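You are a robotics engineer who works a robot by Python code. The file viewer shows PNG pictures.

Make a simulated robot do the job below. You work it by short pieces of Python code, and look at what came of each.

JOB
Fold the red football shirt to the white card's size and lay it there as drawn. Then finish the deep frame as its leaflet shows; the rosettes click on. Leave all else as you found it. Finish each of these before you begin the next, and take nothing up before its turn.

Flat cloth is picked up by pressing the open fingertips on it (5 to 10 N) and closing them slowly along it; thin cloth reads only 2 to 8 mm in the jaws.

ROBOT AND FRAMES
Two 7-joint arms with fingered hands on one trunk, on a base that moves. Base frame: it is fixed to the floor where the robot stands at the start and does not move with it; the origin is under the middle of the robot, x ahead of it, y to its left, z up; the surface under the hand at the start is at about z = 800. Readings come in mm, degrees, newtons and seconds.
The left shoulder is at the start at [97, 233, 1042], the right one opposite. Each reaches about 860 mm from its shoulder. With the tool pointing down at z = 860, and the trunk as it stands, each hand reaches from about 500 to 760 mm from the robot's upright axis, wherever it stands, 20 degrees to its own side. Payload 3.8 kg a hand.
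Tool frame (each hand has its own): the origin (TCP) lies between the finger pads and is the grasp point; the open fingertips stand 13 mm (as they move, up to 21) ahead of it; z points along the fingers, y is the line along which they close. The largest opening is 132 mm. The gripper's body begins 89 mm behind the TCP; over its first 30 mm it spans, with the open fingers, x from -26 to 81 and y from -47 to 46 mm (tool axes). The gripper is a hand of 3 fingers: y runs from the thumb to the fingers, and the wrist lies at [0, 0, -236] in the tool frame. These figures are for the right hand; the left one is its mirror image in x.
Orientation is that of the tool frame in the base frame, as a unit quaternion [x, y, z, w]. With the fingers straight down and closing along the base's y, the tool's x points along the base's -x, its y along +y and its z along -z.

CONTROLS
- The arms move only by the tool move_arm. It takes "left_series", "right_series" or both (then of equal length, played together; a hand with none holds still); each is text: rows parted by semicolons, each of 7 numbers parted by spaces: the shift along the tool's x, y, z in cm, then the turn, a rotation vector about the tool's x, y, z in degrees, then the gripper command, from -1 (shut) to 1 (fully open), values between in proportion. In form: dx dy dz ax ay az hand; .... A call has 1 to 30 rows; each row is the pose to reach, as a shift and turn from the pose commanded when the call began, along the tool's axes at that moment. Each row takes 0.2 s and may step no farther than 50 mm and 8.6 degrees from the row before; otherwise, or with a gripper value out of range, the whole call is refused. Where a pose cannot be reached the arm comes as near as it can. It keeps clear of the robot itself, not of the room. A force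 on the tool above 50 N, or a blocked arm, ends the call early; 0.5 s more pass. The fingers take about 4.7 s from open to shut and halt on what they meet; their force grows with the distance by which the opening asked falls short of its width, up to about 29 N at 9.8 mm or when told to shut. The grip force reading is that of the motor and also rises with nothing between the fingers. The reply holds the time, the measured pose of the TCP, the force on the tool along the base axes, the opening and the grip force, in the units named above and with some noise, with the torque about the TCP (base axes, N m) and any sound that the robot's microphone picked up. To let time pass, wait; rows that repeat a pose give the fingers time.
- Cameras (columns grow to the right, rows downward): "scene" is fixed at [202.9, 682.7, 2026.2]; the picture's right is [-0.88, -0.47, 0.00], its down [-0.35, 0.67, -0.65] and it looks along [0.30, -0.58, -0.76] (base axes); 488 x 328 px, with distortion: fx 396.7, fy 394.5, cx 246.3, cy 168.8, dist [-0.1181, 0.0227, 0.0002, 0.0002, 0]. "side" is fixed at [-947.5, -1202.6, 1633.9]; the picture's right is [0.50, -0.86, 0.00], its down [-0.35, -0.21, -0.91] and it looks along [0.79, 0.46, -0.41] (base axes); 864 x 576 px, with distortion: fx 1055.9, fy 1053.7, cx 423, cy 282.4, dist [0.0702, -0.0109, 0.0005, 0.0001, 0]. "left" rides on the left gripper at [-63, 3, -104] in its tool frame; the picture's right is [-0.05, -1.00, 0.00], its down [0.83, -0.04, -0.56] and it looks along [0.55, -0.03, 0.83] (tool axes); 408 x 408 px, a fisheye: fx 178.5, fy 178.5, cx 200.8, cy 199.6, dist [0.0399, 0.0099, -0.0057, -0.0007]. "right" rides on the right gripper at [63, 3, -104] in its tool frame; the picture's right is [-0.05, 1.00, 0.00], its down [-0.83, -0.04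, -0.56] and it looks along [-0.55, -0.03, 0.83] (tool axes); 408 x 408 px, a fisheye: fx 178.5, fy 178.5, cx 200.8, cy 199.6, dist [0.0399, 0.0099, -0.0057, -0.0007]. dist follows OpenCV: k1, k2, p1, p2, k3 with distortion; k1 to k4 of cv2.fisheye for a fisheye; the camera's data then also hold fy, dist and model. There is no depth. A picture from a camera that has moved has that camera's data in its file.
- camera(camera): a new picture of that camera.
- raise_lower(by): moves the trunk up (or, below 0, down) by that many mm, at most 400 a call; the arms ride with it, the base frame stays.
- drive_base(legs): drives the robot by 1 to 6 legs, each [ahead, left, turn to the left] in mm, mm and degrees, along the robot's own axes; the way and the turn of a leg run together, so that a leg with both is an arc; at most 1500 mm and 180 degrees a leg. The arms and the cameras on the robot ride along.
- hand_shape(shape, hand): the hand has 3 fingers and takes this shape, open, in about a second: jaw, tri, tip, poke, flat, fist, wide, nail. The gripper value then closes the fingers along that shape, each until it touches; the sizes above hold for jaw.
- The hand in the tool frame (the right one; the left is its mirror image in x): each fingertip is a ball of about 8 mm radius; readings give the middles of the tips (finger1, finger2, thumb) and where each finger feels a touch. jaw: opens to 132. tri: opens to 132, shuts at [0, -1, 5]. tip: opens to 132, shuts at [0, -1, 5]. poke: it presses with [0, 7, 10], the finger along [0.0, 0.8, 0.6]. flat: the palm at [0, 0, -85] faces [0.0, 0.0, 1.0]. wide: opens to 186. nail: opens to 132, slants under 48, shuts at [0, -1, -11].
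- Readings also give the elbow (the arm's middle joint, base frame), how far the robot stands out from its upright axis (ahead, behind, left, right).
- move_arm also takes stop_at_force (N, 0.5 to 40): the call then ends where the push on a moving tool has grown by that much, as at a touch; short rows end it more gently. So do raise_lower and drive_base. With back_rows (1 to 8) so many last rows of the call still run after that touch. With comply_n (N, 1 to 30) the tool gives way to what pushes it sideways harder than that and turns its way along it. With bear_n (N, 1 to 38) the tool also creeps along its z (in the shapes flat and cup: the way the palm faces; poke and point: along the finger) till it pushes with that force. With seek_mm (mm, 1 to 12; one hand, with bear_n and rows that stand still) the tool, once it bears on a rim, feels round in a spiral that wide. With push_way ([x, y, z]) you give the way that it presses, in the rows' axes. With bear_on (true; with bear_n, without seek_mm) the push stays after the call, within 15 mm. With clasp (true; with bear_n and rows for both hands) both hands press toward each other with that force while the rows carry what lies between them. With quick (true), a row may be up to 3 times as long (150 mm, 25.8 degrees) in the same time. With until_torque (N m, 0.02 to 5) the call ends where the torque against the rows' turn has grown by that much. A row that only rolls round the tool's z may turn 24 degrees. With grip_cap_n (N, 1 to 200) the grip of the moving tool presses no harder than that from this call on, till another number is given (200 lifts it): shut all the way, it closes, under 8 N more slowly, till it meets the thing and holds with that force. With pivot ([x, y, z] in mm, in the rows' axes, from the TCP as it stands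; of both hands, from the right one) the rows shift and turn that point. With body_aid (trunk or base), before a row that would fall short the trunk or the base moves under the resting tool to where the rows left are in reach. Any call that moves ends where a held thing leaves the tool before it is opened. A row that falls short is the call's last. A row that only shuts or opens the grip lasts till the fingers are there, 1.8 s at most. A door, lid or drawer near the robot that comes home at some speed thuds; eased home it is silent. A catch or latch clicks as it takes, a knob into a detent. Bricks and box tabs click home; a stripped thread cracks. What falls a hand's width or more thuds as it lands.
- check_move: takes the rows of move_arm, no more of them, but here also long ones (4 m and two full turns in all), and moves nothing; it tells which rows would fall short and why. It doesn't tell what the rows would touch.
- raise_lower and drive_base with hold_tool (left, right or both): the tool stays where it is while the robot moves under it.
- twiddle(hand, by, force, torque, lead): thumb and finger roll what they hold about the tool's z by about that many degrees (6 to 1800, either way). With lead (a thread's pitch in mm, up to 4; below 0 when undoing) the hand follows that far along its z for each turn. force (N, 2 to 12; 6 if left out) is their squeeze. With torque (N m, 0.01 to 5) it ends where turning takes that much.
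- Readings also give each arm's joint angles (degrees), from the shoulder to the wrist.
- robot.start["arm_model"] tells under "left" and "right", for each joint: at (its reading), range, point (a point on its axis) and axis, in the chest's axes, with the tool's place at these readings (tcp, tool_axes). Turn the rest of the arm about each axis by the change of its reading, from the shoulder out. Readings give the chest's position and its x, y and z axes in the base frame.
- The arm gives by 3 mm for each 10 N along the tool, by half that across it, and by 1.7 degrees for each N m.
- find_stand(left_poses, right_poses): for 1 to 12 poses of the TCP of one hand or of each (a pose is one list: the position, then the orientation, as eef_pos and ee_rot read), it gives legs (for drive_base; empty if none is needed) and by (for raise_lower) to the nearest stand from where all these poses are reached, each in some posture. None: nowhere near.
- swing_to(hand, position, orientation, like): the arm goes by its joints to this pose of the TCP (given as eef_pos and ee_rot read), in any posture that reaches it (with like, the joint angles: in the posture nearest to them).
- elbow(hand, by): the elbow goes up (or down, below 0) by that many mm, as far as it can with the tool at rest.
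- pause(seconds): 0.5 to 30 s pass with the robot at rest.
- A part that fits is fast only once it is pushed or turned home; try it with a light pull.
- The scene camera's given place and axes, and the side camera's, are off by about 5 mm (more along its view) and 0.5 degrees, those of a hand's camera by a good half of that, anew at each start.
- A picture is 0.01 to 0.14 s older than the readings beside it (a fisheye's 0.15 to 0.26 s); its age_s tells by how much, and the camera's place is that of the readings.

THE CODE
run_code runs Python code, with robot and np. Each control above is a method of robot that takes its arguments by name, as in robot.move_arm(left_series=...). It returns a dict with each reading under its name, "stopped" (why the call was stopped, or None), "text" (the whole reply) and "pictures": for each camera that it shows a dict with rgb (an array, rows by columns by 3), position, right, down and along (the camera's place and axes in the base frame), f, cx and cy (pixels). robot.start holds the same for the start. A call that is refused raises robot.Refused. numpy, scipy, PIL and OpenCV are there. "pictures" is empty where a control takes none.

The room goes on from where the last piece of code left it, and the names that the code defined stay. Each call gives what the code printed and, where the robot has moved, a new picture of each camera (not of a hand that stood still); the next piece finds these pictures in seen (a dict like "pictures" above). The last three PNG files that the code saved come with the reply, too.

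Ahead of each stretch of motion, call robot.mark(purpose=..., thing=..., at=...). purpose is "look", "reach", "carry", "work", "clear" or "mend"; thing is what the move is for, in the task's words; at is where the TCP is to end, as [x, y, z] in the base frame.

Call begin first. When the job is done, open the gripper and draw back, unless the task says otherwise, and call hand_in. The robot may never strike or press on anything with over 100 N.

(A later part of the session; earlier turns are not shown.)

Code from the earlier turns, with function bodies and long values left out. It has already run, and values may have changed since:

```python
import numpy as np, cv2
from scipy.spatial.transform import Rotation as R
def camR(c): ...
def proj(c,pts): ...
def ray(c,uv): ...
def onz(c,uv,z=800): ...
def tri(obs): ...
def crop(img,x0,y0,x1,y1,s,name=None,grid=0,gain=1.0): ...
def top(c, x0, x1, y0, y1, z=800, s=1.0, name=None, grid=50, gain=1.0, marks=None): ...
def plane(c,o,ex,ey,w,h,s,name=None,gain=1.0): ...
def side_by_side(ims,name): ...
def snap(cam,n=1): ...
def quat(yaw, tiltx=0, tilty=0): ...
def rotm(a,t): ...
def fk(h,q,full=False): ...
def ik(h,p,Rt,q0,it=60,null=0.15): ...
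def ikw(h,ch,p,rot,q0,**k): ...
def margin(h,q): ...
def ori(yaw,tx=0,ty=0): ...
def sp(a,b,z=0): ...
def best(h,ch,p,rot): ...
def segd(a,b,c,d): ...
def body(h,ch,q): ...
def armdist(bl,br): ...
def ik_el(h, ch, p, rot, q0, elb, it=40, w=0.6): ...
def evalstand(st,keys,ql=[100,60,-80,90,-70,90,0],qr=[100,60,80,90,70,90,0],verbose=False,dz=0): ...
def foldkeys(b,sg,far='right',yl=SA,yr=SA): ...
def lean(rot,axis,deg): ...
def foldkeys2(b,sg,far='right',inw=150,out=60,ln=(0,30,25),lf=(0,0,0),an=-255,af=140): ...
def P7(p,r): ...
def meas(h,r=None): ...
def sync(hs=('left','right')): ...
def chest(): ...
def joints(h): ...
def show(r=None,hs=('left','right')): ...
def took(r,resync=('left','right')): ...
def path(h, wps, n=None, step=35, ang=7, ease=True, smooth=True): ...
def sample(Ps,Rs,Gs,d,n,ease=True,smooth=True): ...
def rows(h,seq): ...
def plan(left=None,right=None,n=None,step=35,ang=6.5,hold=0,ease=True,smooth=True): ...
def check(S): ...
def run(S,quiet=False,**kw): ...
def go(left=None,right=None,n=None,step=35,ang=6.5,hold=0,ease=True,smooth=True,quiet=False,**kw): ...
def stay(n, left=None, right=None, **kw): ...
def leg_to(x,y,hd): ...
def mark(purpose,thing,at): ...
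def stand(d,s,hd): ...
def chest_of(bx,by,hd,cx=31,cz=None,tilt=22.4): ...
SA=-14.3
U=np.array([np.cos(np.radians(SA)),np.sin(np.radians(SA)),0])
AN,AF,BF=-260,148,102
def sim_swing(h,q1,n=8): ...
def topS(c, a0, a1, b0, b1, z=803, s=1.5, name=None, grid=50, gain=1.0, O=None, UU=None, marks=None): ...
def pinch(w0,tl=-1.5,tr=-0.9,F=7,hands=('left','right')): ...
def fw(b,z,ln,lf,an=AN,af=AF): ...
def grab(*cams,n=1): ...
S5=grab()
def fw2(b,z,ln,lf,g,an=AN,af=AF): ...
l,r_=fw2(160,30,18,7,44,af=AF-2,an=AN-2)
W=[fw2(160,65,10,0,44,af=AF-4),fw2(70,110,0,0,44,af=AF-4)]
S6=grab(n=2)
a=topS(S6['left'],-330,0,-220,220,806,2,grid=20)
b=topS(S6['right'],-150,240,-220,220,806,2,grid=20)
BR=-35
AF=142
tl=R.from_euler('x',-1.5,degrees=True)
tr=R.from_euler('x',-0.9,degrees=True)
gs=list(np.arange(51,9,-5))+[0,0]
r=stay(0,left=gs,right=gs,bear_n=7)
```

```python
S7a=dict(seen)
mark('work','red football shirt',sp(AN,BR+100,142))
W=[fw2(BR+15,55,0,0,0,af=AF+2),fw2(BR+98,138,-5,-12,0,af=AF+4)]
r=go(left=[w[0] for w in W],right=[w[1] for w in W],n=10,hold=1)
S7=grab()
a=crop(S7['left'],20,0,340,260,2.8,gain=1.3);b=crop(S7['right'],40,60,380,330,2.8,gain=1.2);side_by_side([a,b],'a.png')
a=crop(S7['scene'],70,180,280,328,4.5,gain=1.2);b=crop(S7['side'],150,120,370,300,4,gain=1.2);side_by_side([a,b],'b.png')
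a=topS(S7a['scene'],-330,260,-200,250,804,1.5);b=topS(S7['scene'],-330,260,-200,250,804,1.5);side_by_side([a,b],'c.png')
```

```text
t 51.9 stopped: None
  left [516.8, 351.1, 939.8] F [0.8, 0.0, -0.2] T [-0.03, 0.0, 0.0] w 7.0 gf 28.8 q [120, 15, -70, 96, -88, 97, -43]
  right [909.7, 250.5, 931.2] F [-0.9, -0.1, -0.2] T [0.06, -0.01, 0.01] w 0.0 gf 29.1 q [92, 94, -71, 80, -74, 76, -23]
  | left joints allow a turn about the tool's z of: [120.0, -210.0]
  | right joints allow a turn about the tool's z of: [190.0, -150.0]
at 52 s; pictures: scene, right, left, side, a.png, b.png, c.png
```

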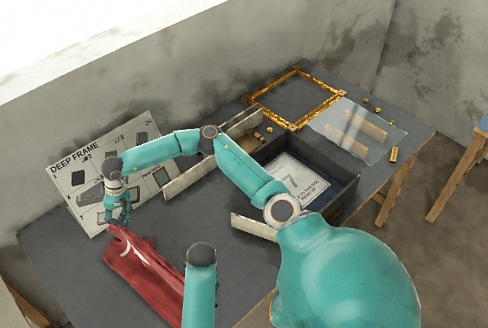

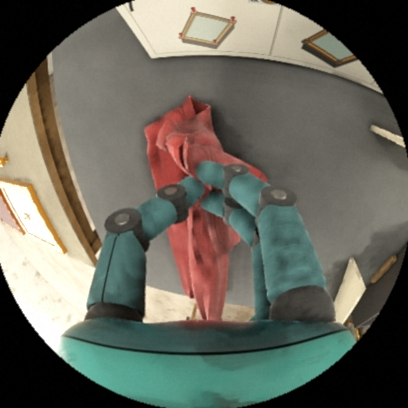

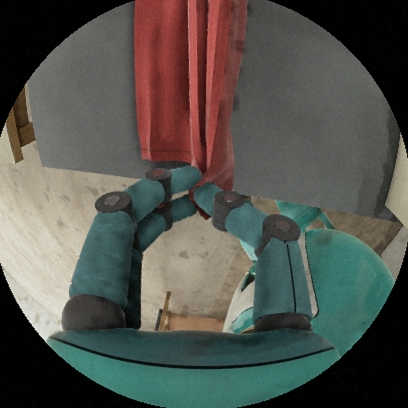

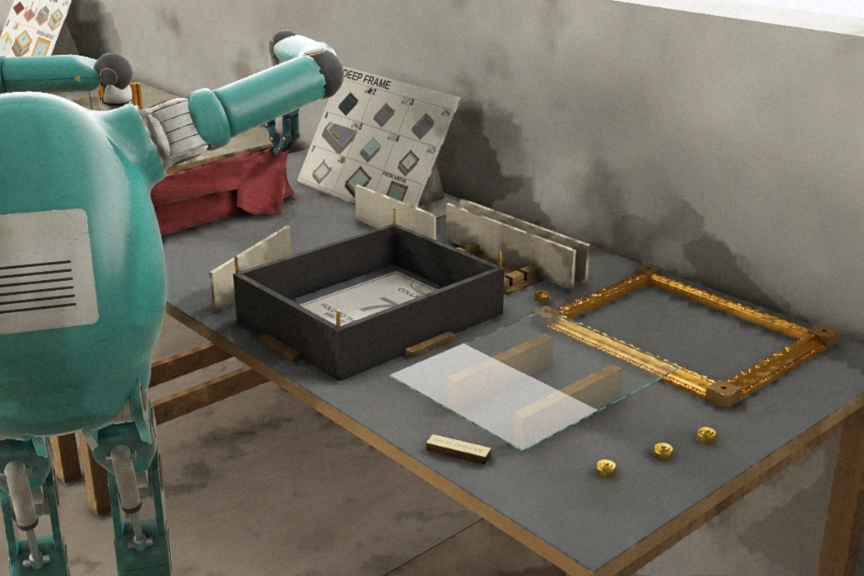

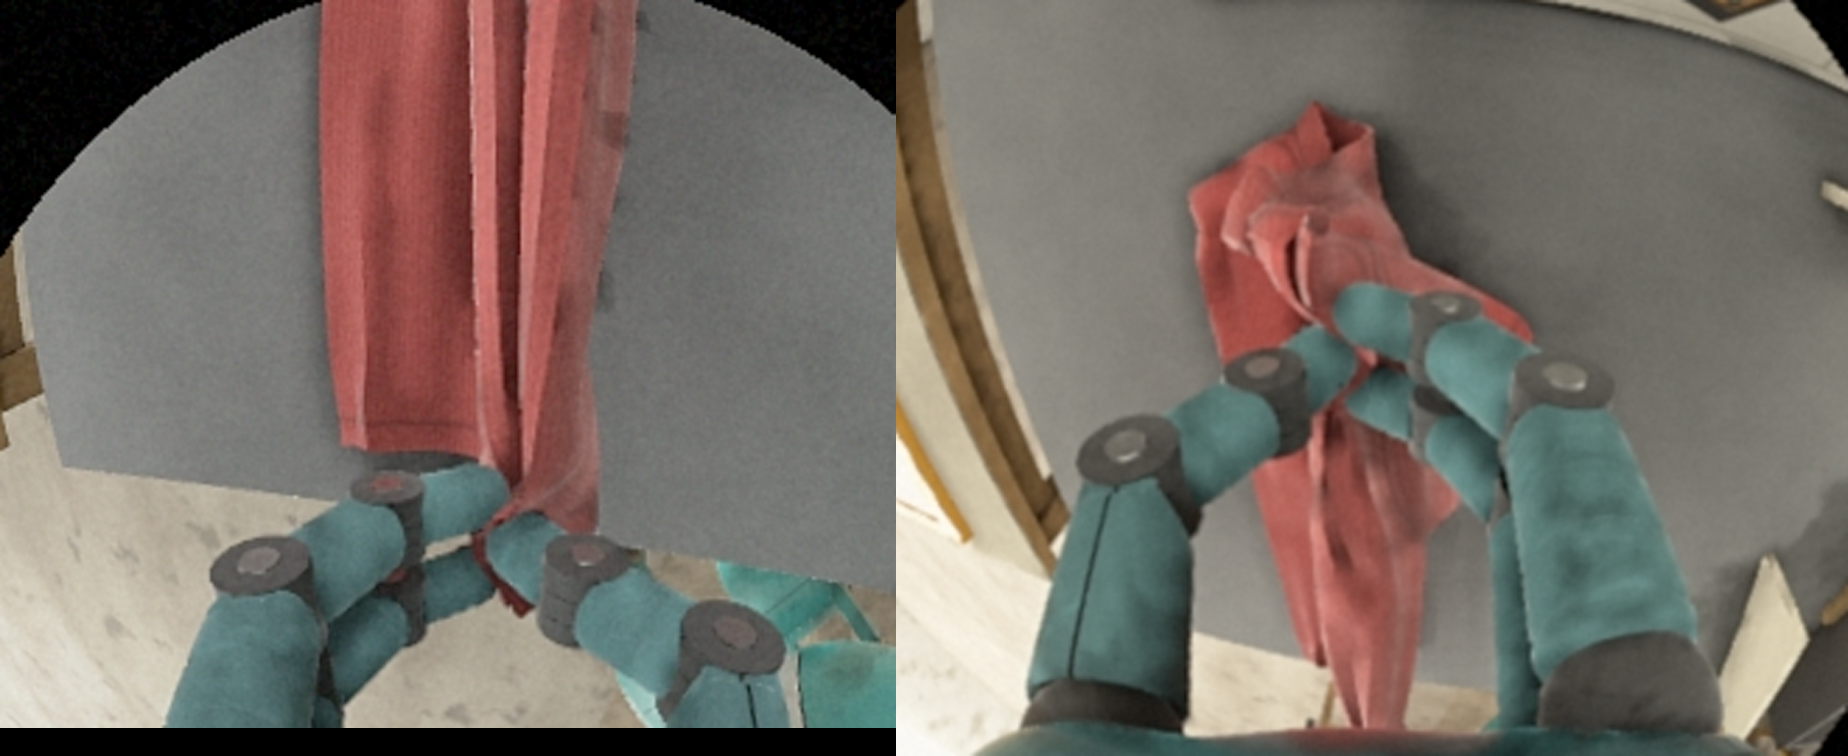

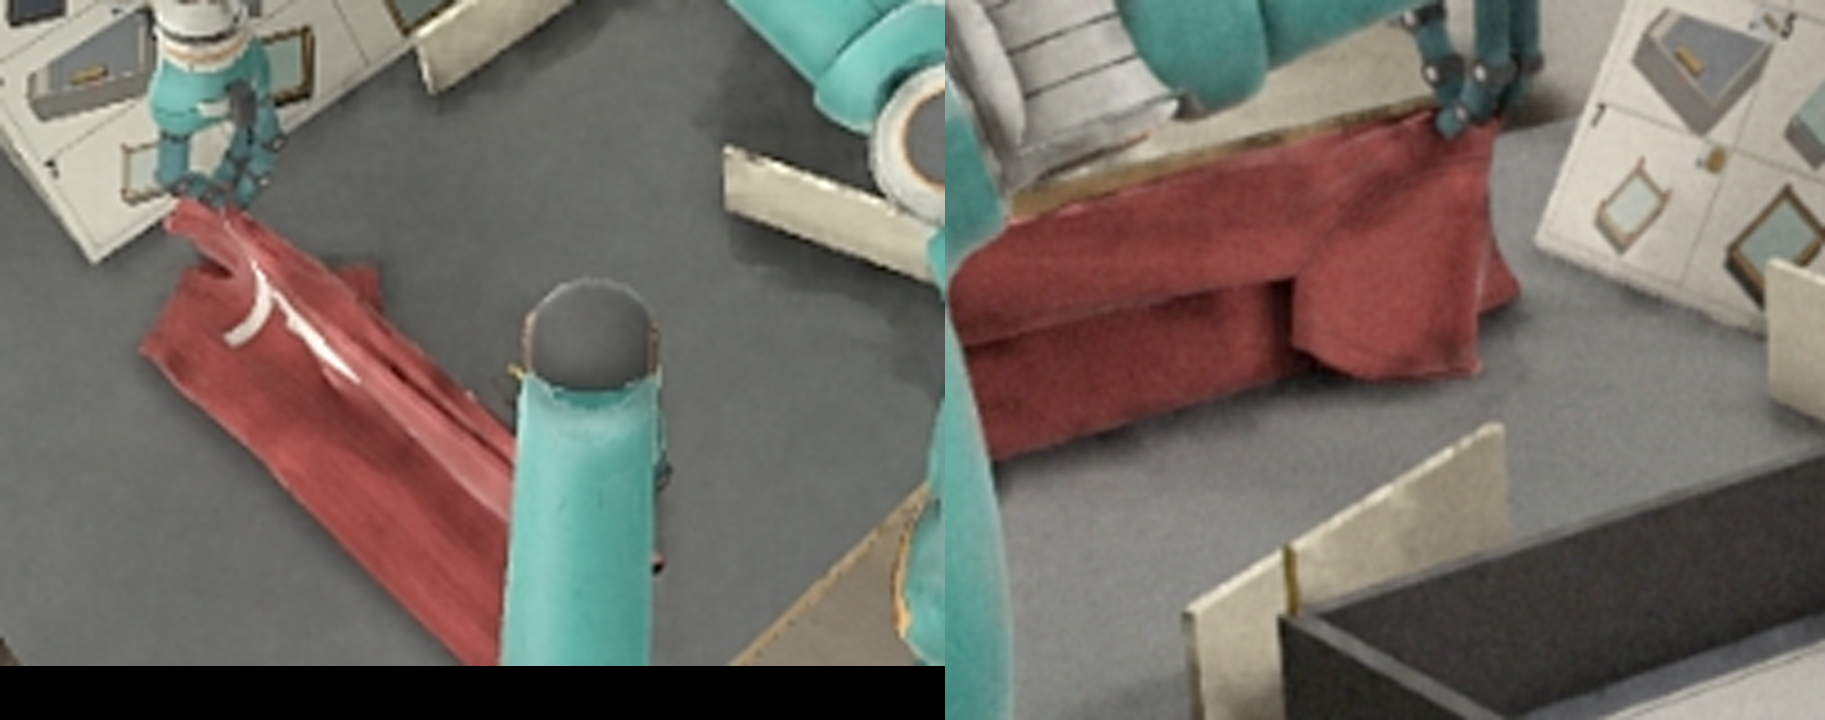

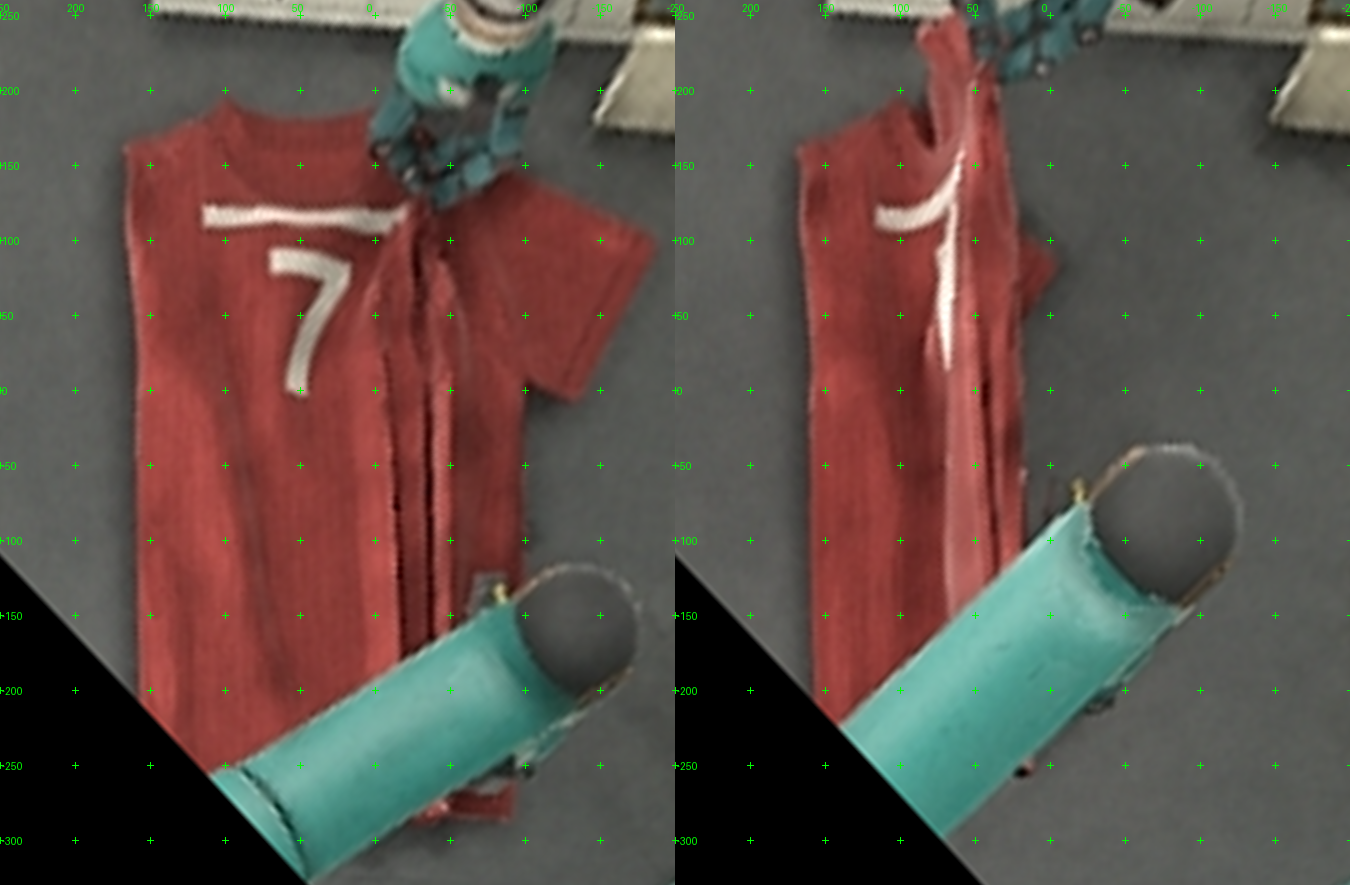

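```python
l,r_=fw2(BR+112,162,-10,-18,0,af=AF+4)
r=go(left=[l],right=[r_],n=4,hold=1)
S7=grab()
a=crop(S7['left'],20,0,340,260,2.8,gain=1.3);b=crop(S7['right'],40,60,380,330,2.8,gain=1.2);side_by_side([a,b],'a.png')
a=crop(S7['scene'],70,180,280,328,4.5,gain=1.2);b=crop(S7['side'],150,120,370,300,4,gain=1.2);side_by_side([a,b],'b.png')
W=[fw2(BR+78,125,-12,-20,0,af=AF+3),fw2(BR+38,58,-14,-22,0,af=AF+2),fw2(BR+20,35,-15,-25,0,af=AF+1),fw2(BR+4,25,-15,-25,0,af=AF)]
S=plan(left=[w[0] for w in W],right=[w[1] for w in W],n=14,hold=1);c=check(S)
```

```text
t 54.0 stopped: None
  left [519.7, 364.4, 963.4] F [0.7, 0.1, -0.2] T [-0.04, -0.01, -0.01] w 7.0 gf 29.1 q [124, 16, -72, 96, -86, 98, -43]
  right [913.1, 264.2, 954.9] F [-0.5, -0.1, -0.4] T [0.07, 0.05, 0.02] w 0.0 gf 28.9 q [92, 96, -69, 81, -72, 72, -23]
  | left joints allow a turn about the tool's z of: [120.0, -240.0]
  | right joints allow a turn about the tool's z of: [190.0, -150.0]
check: every row is in reach
left fingertips at the last pose, as now bent (base frame): [[507.0, 264.0, 825.0], [483.0, 270.0, 825.0], [492.0, 255.0, 824.0]]
right fingertips at the last pose, as now bent (base frame): [[894.0, 154.0, 811.0], [870.0, 159.0, 810.0], [884.0, 167.0, 817.0]]
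at 54 s; pictures: scene, right, left, side, a.png, b.png
```

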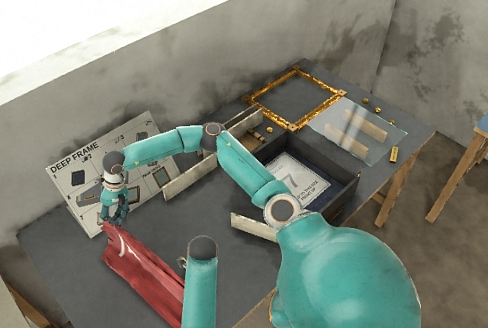

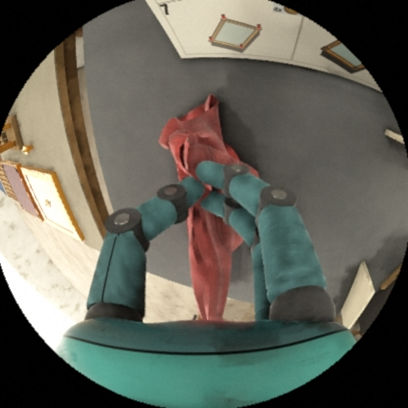

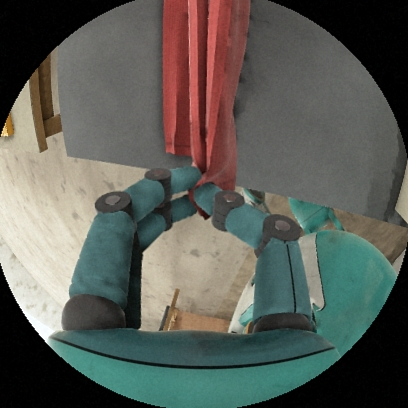

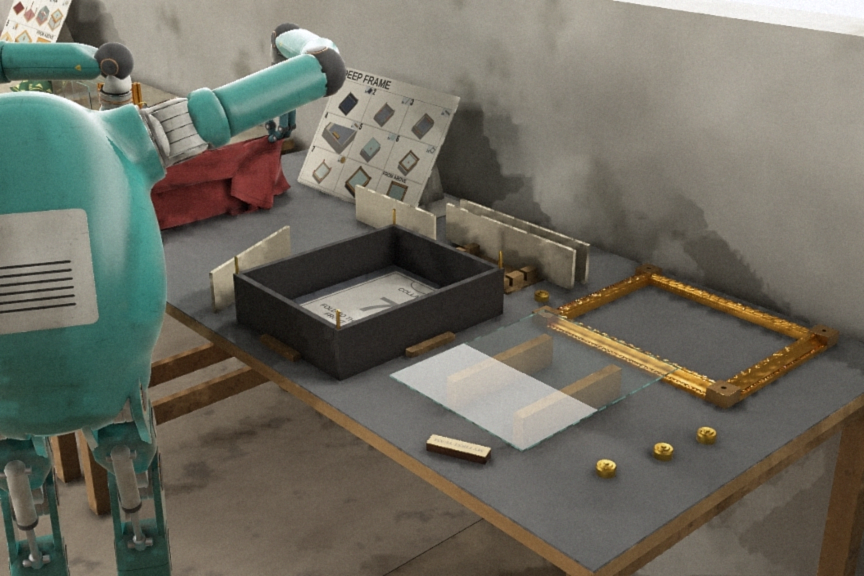

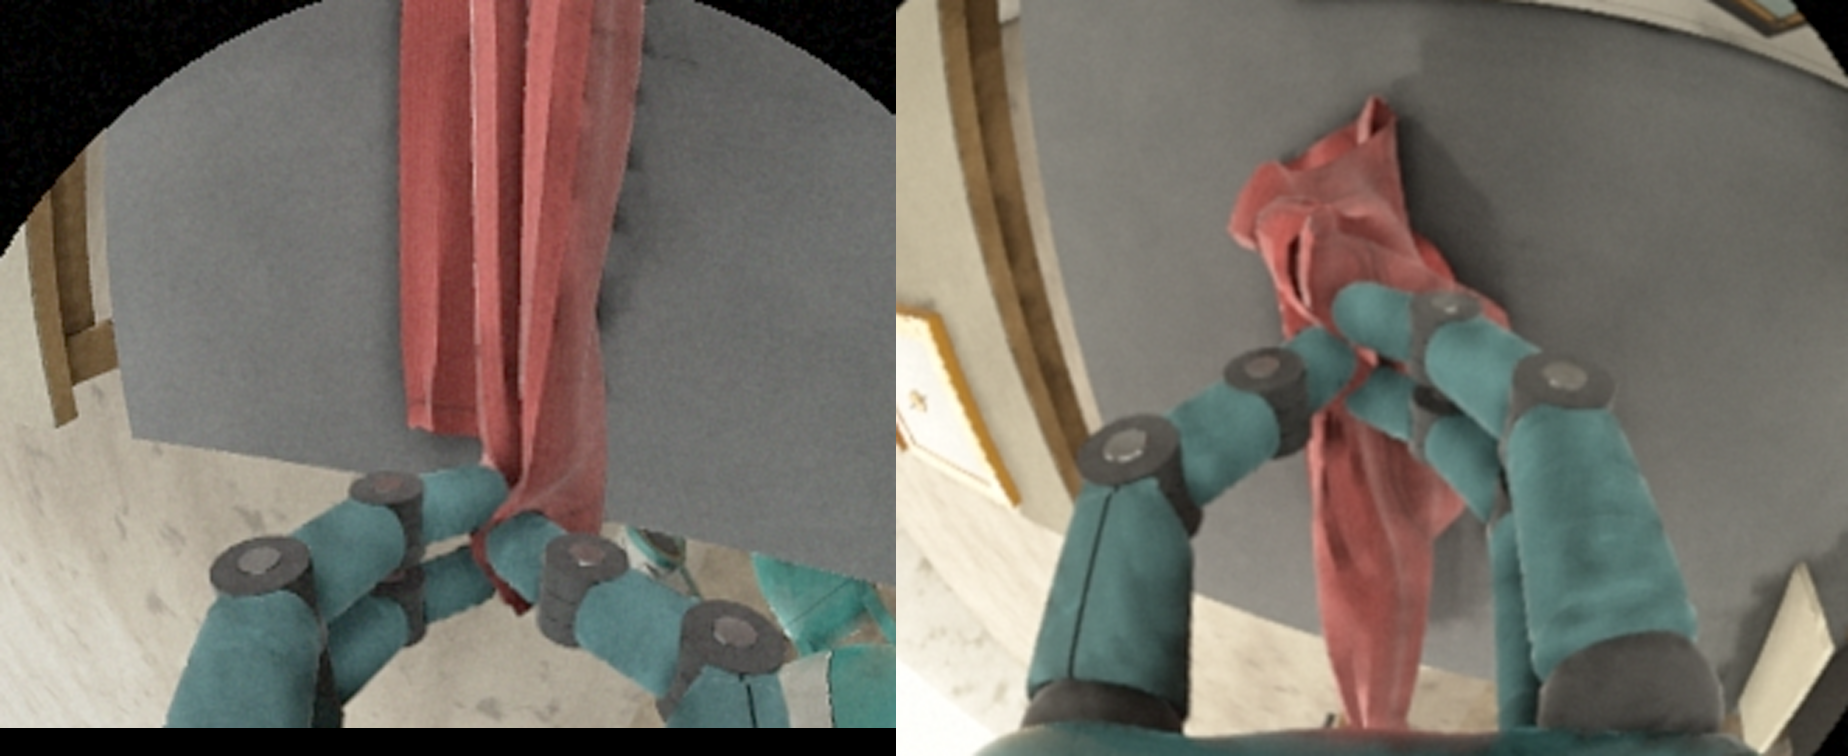

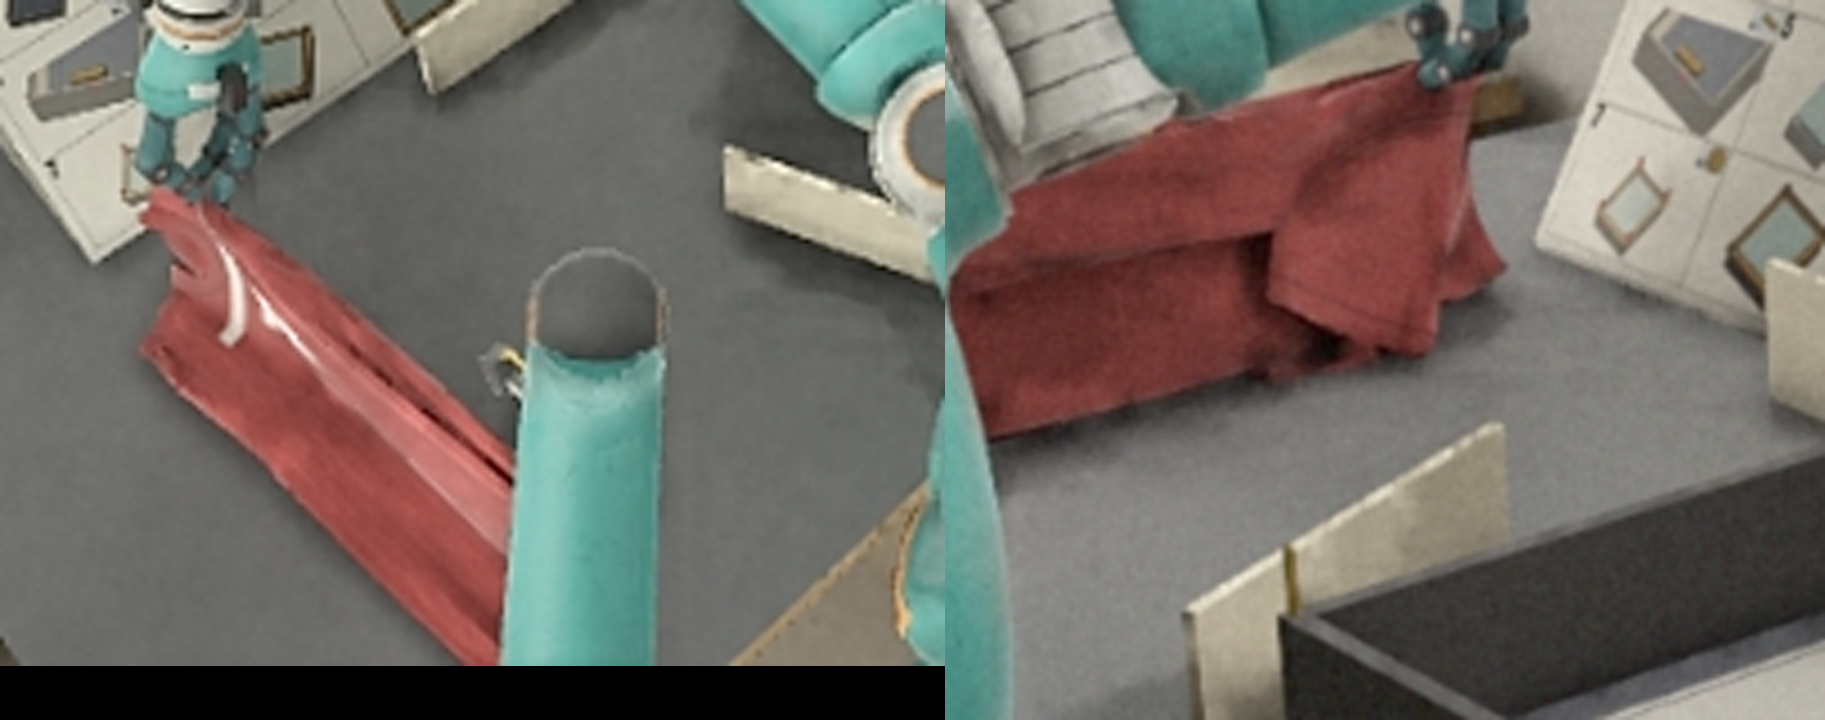

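```python
W=[fw2(58,115,-12,-20,0,af=AF+3),fw2(36,62,-14,-20,0,af=AF+2),fw2(8,37,-15,-20,0,af=AF+1),fw2(-29,26,-15,-20,0,af=AF)]
mark('work','red football shirt',W[-1][0][0])
r=go(left=[w[0] for w in W],right=[w[1] for w in W],n=15,hold=1)
S8=grab()
a=crop(S8['left'],20,0,340,260,2.8,gain=1.3);b=crop(S8['right'],0,60,340,330,2.8,gain=1.2);side_by_side([a,b],'a.png')
a=crop(S8['scene'],70,180,280,328,4.5,gain=1.2);b=crop(S8['side'],150,120,370,300,4,gain=1.2);side_by_side([a,b],'b.png')
a=topS(S8['scene'],-330,260,-200,250,808,1.5);b=topS(S8['left'],-330,0,-100,220,808,2,grid=20);side_by_side([a,b],'c.png')
```

```text
t 57.6 stopped: None
  left [494.0, 261.7, 827.4] F [0.7, 0.4, 0.1] T [-0.05, 0.02, 0.0] w 7.0 gf 29.0 q [119, -5, -84, 92, -98, 92, -27]
  right [882.9, 162.6, 818.5] F [-0.2, 0.0, 0.5] T [0.02, 0.02, 0.02] w 0.0 gf 28.9 q [69, 107, -76, 93, -60, 44, -37]
  | left joints allow a turn about the tool's z of: [140.0, -200.0]
  | right joints allow a turn about the tool's z of: [210.0, -130.0]
at 58 s; pictures: scene, right, left, side, a.png, b.png, c.png
```

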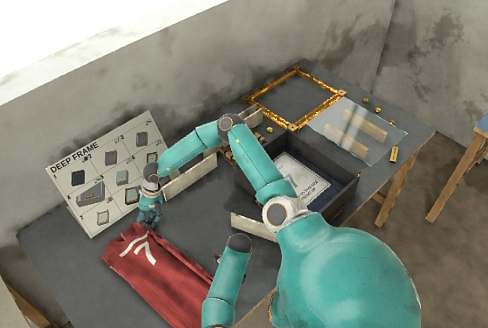

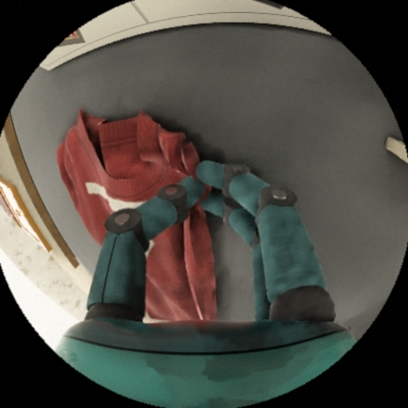

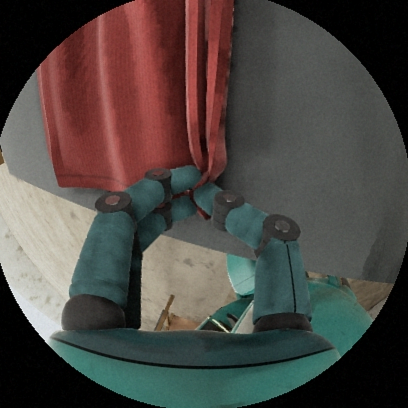

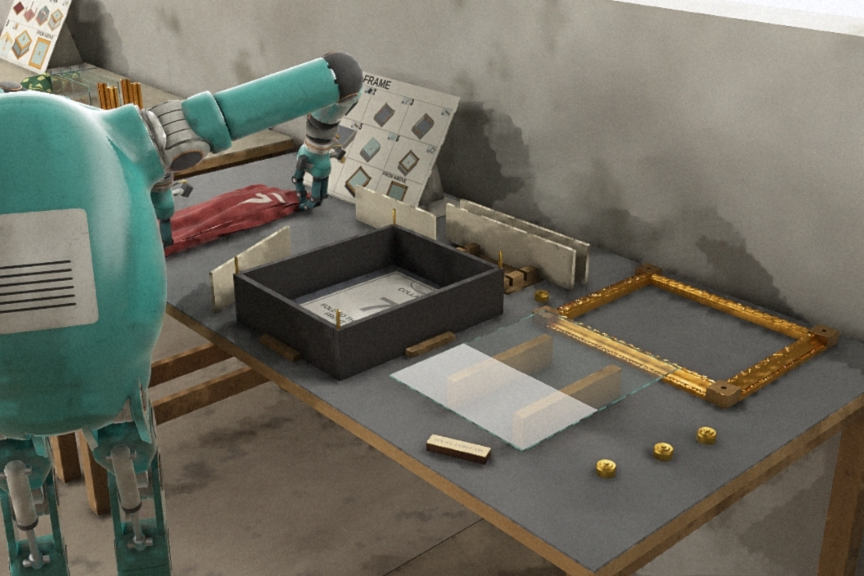

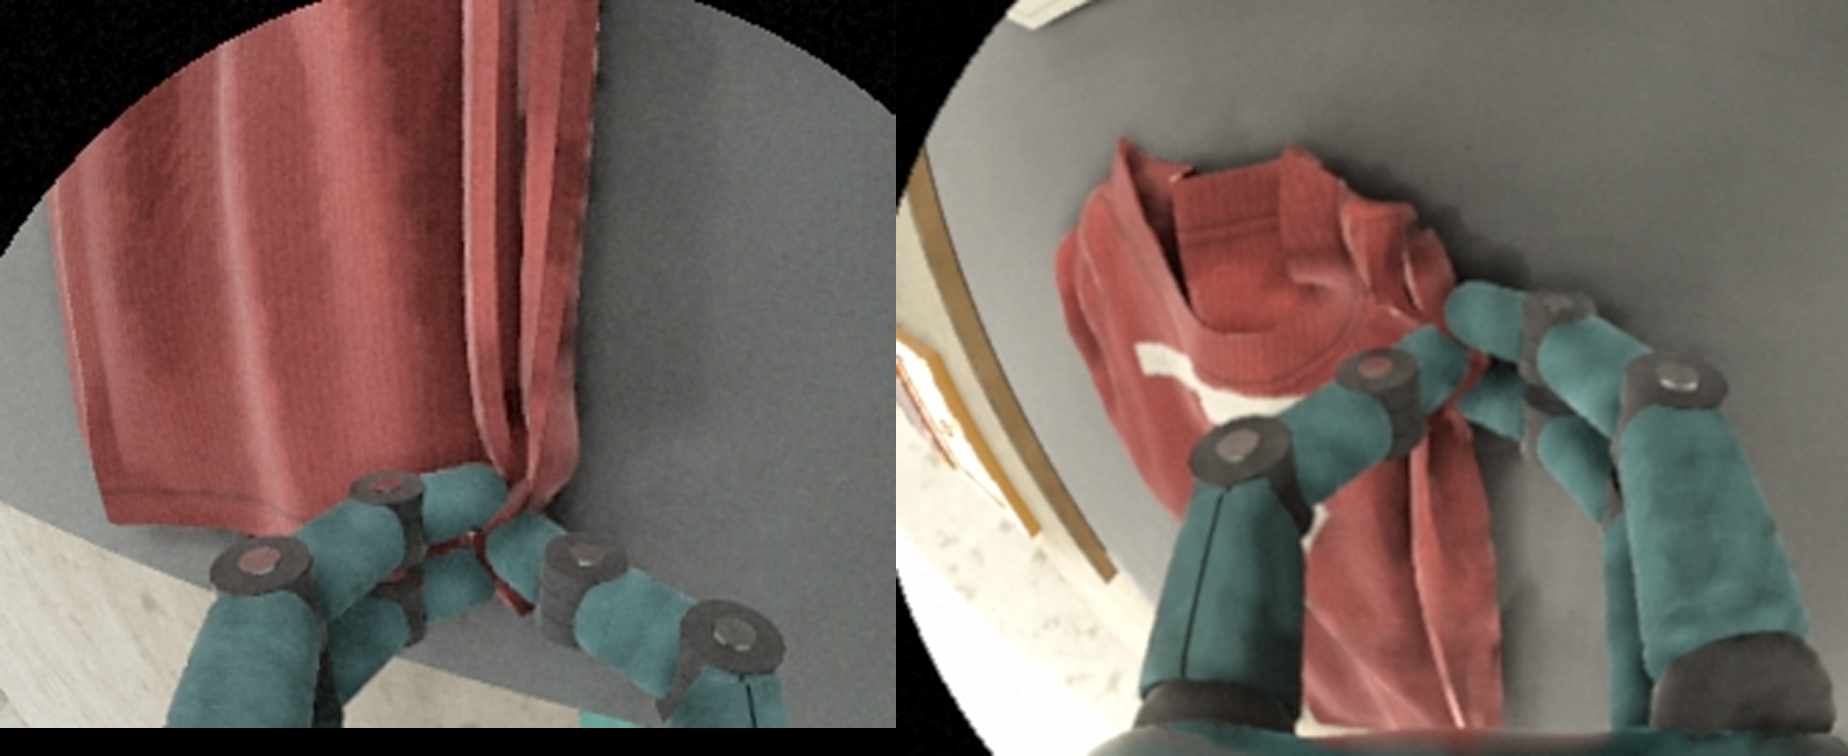

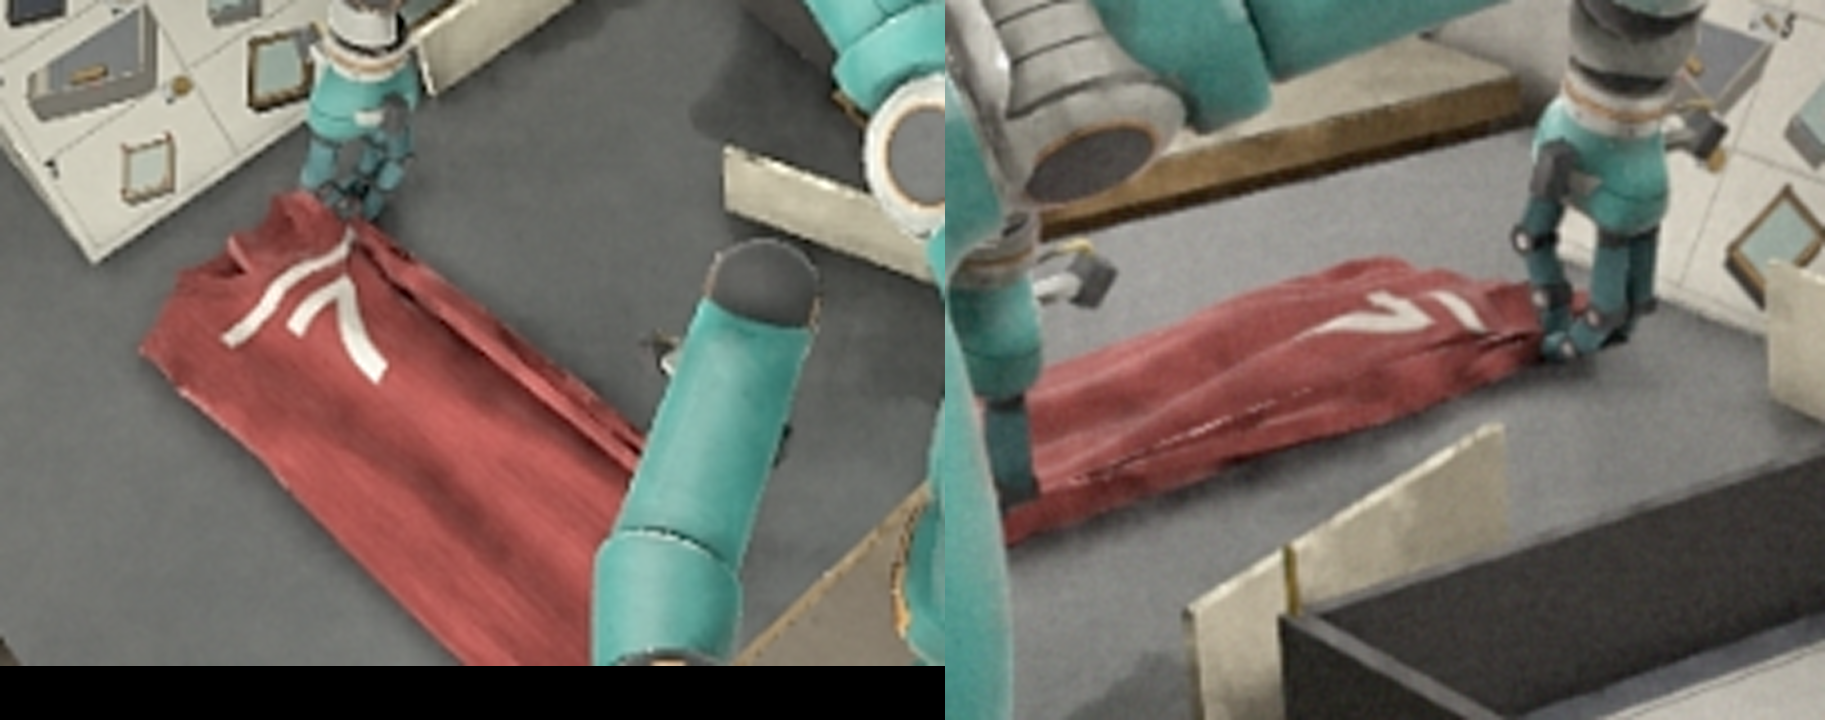

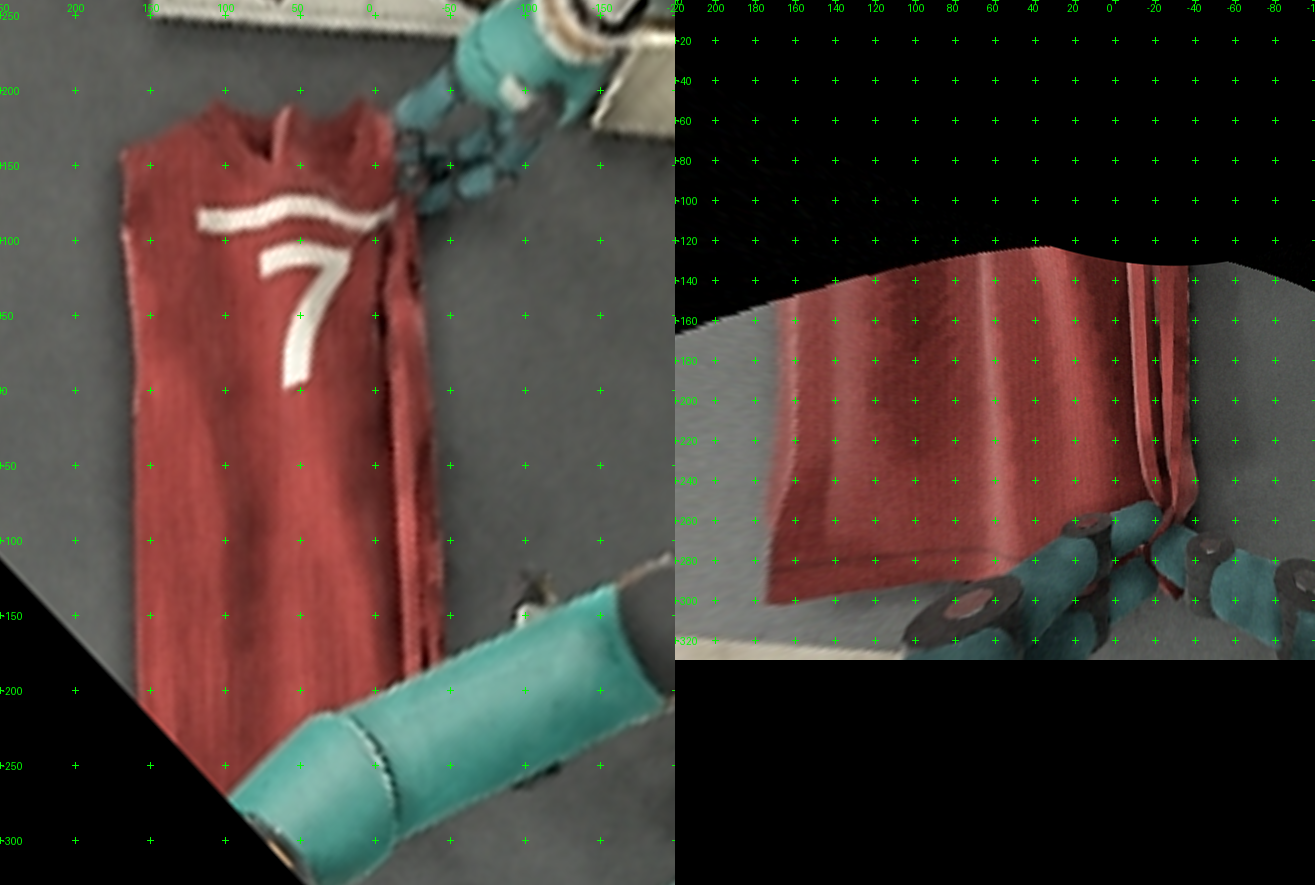

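```python
l,_=fw2(-30,25,-15,-20,0,af=AF);_,r_=fw2(-37,25,-15,-20,0,af=AF)
r=go(left=[l],right=[r_],n=2,ease=False,quiet=True)
mark('clear','red football shirt',sp(AN,-30,110))
l,_=fw2(-34,30,-10,-12,38,af=AF);_,r_=fw2(-44,31,-10,-12,38,af=AF)
r=go(left=[l],right=[r_],n=7,ease=False,quiet=True)
W=[fw2(-38,70,-3,-5,44,af=AF),fw2(0,125,0,0,60,af=AF-25,an=AN+30)]
r=go(left=[w[0] for w in W],right=[w[1] for w in W],n=7)
S9=grab(n=2)
a=topS(S9['left'],-330,50,-120,220,808,2,grid=20);b=topS(S9['right'],-250,240,-120,220,808,2,grid=20);side_by_side([a,b],'a.png')
a=topS(S9['scene'],-330,260,-200,250,808,1.5);b=crop(S9['side'],150,120,370,300,4,gain=1.2);side_by_side([a,b],'c.png')
```

```text
t 62.3 stopped: None
  left [529.9, 282.8, 926.4] F [0.1, 0.1, 0.2] T [-0.02, 0.02, 0.0] w 59.2 gf 0.0 q [120, 6, -70, 88, -87, 93, -42]
  right [866.0, 196.8, 918.0] F [0.1, 0.0, -0.6] T [0.0, 0.02, 0.0] w 59.6 gf 0.1 q [89, 98, -70, 90, -78, 84, -17]
  | left joints allow a turn about the tool's z of: [130.0, -210.0]
  | right joints allow a turn about the tool's z of: [190.0, -150.0]
at 62 s; pictures: scene, right, left, side, a.png, c.png
```

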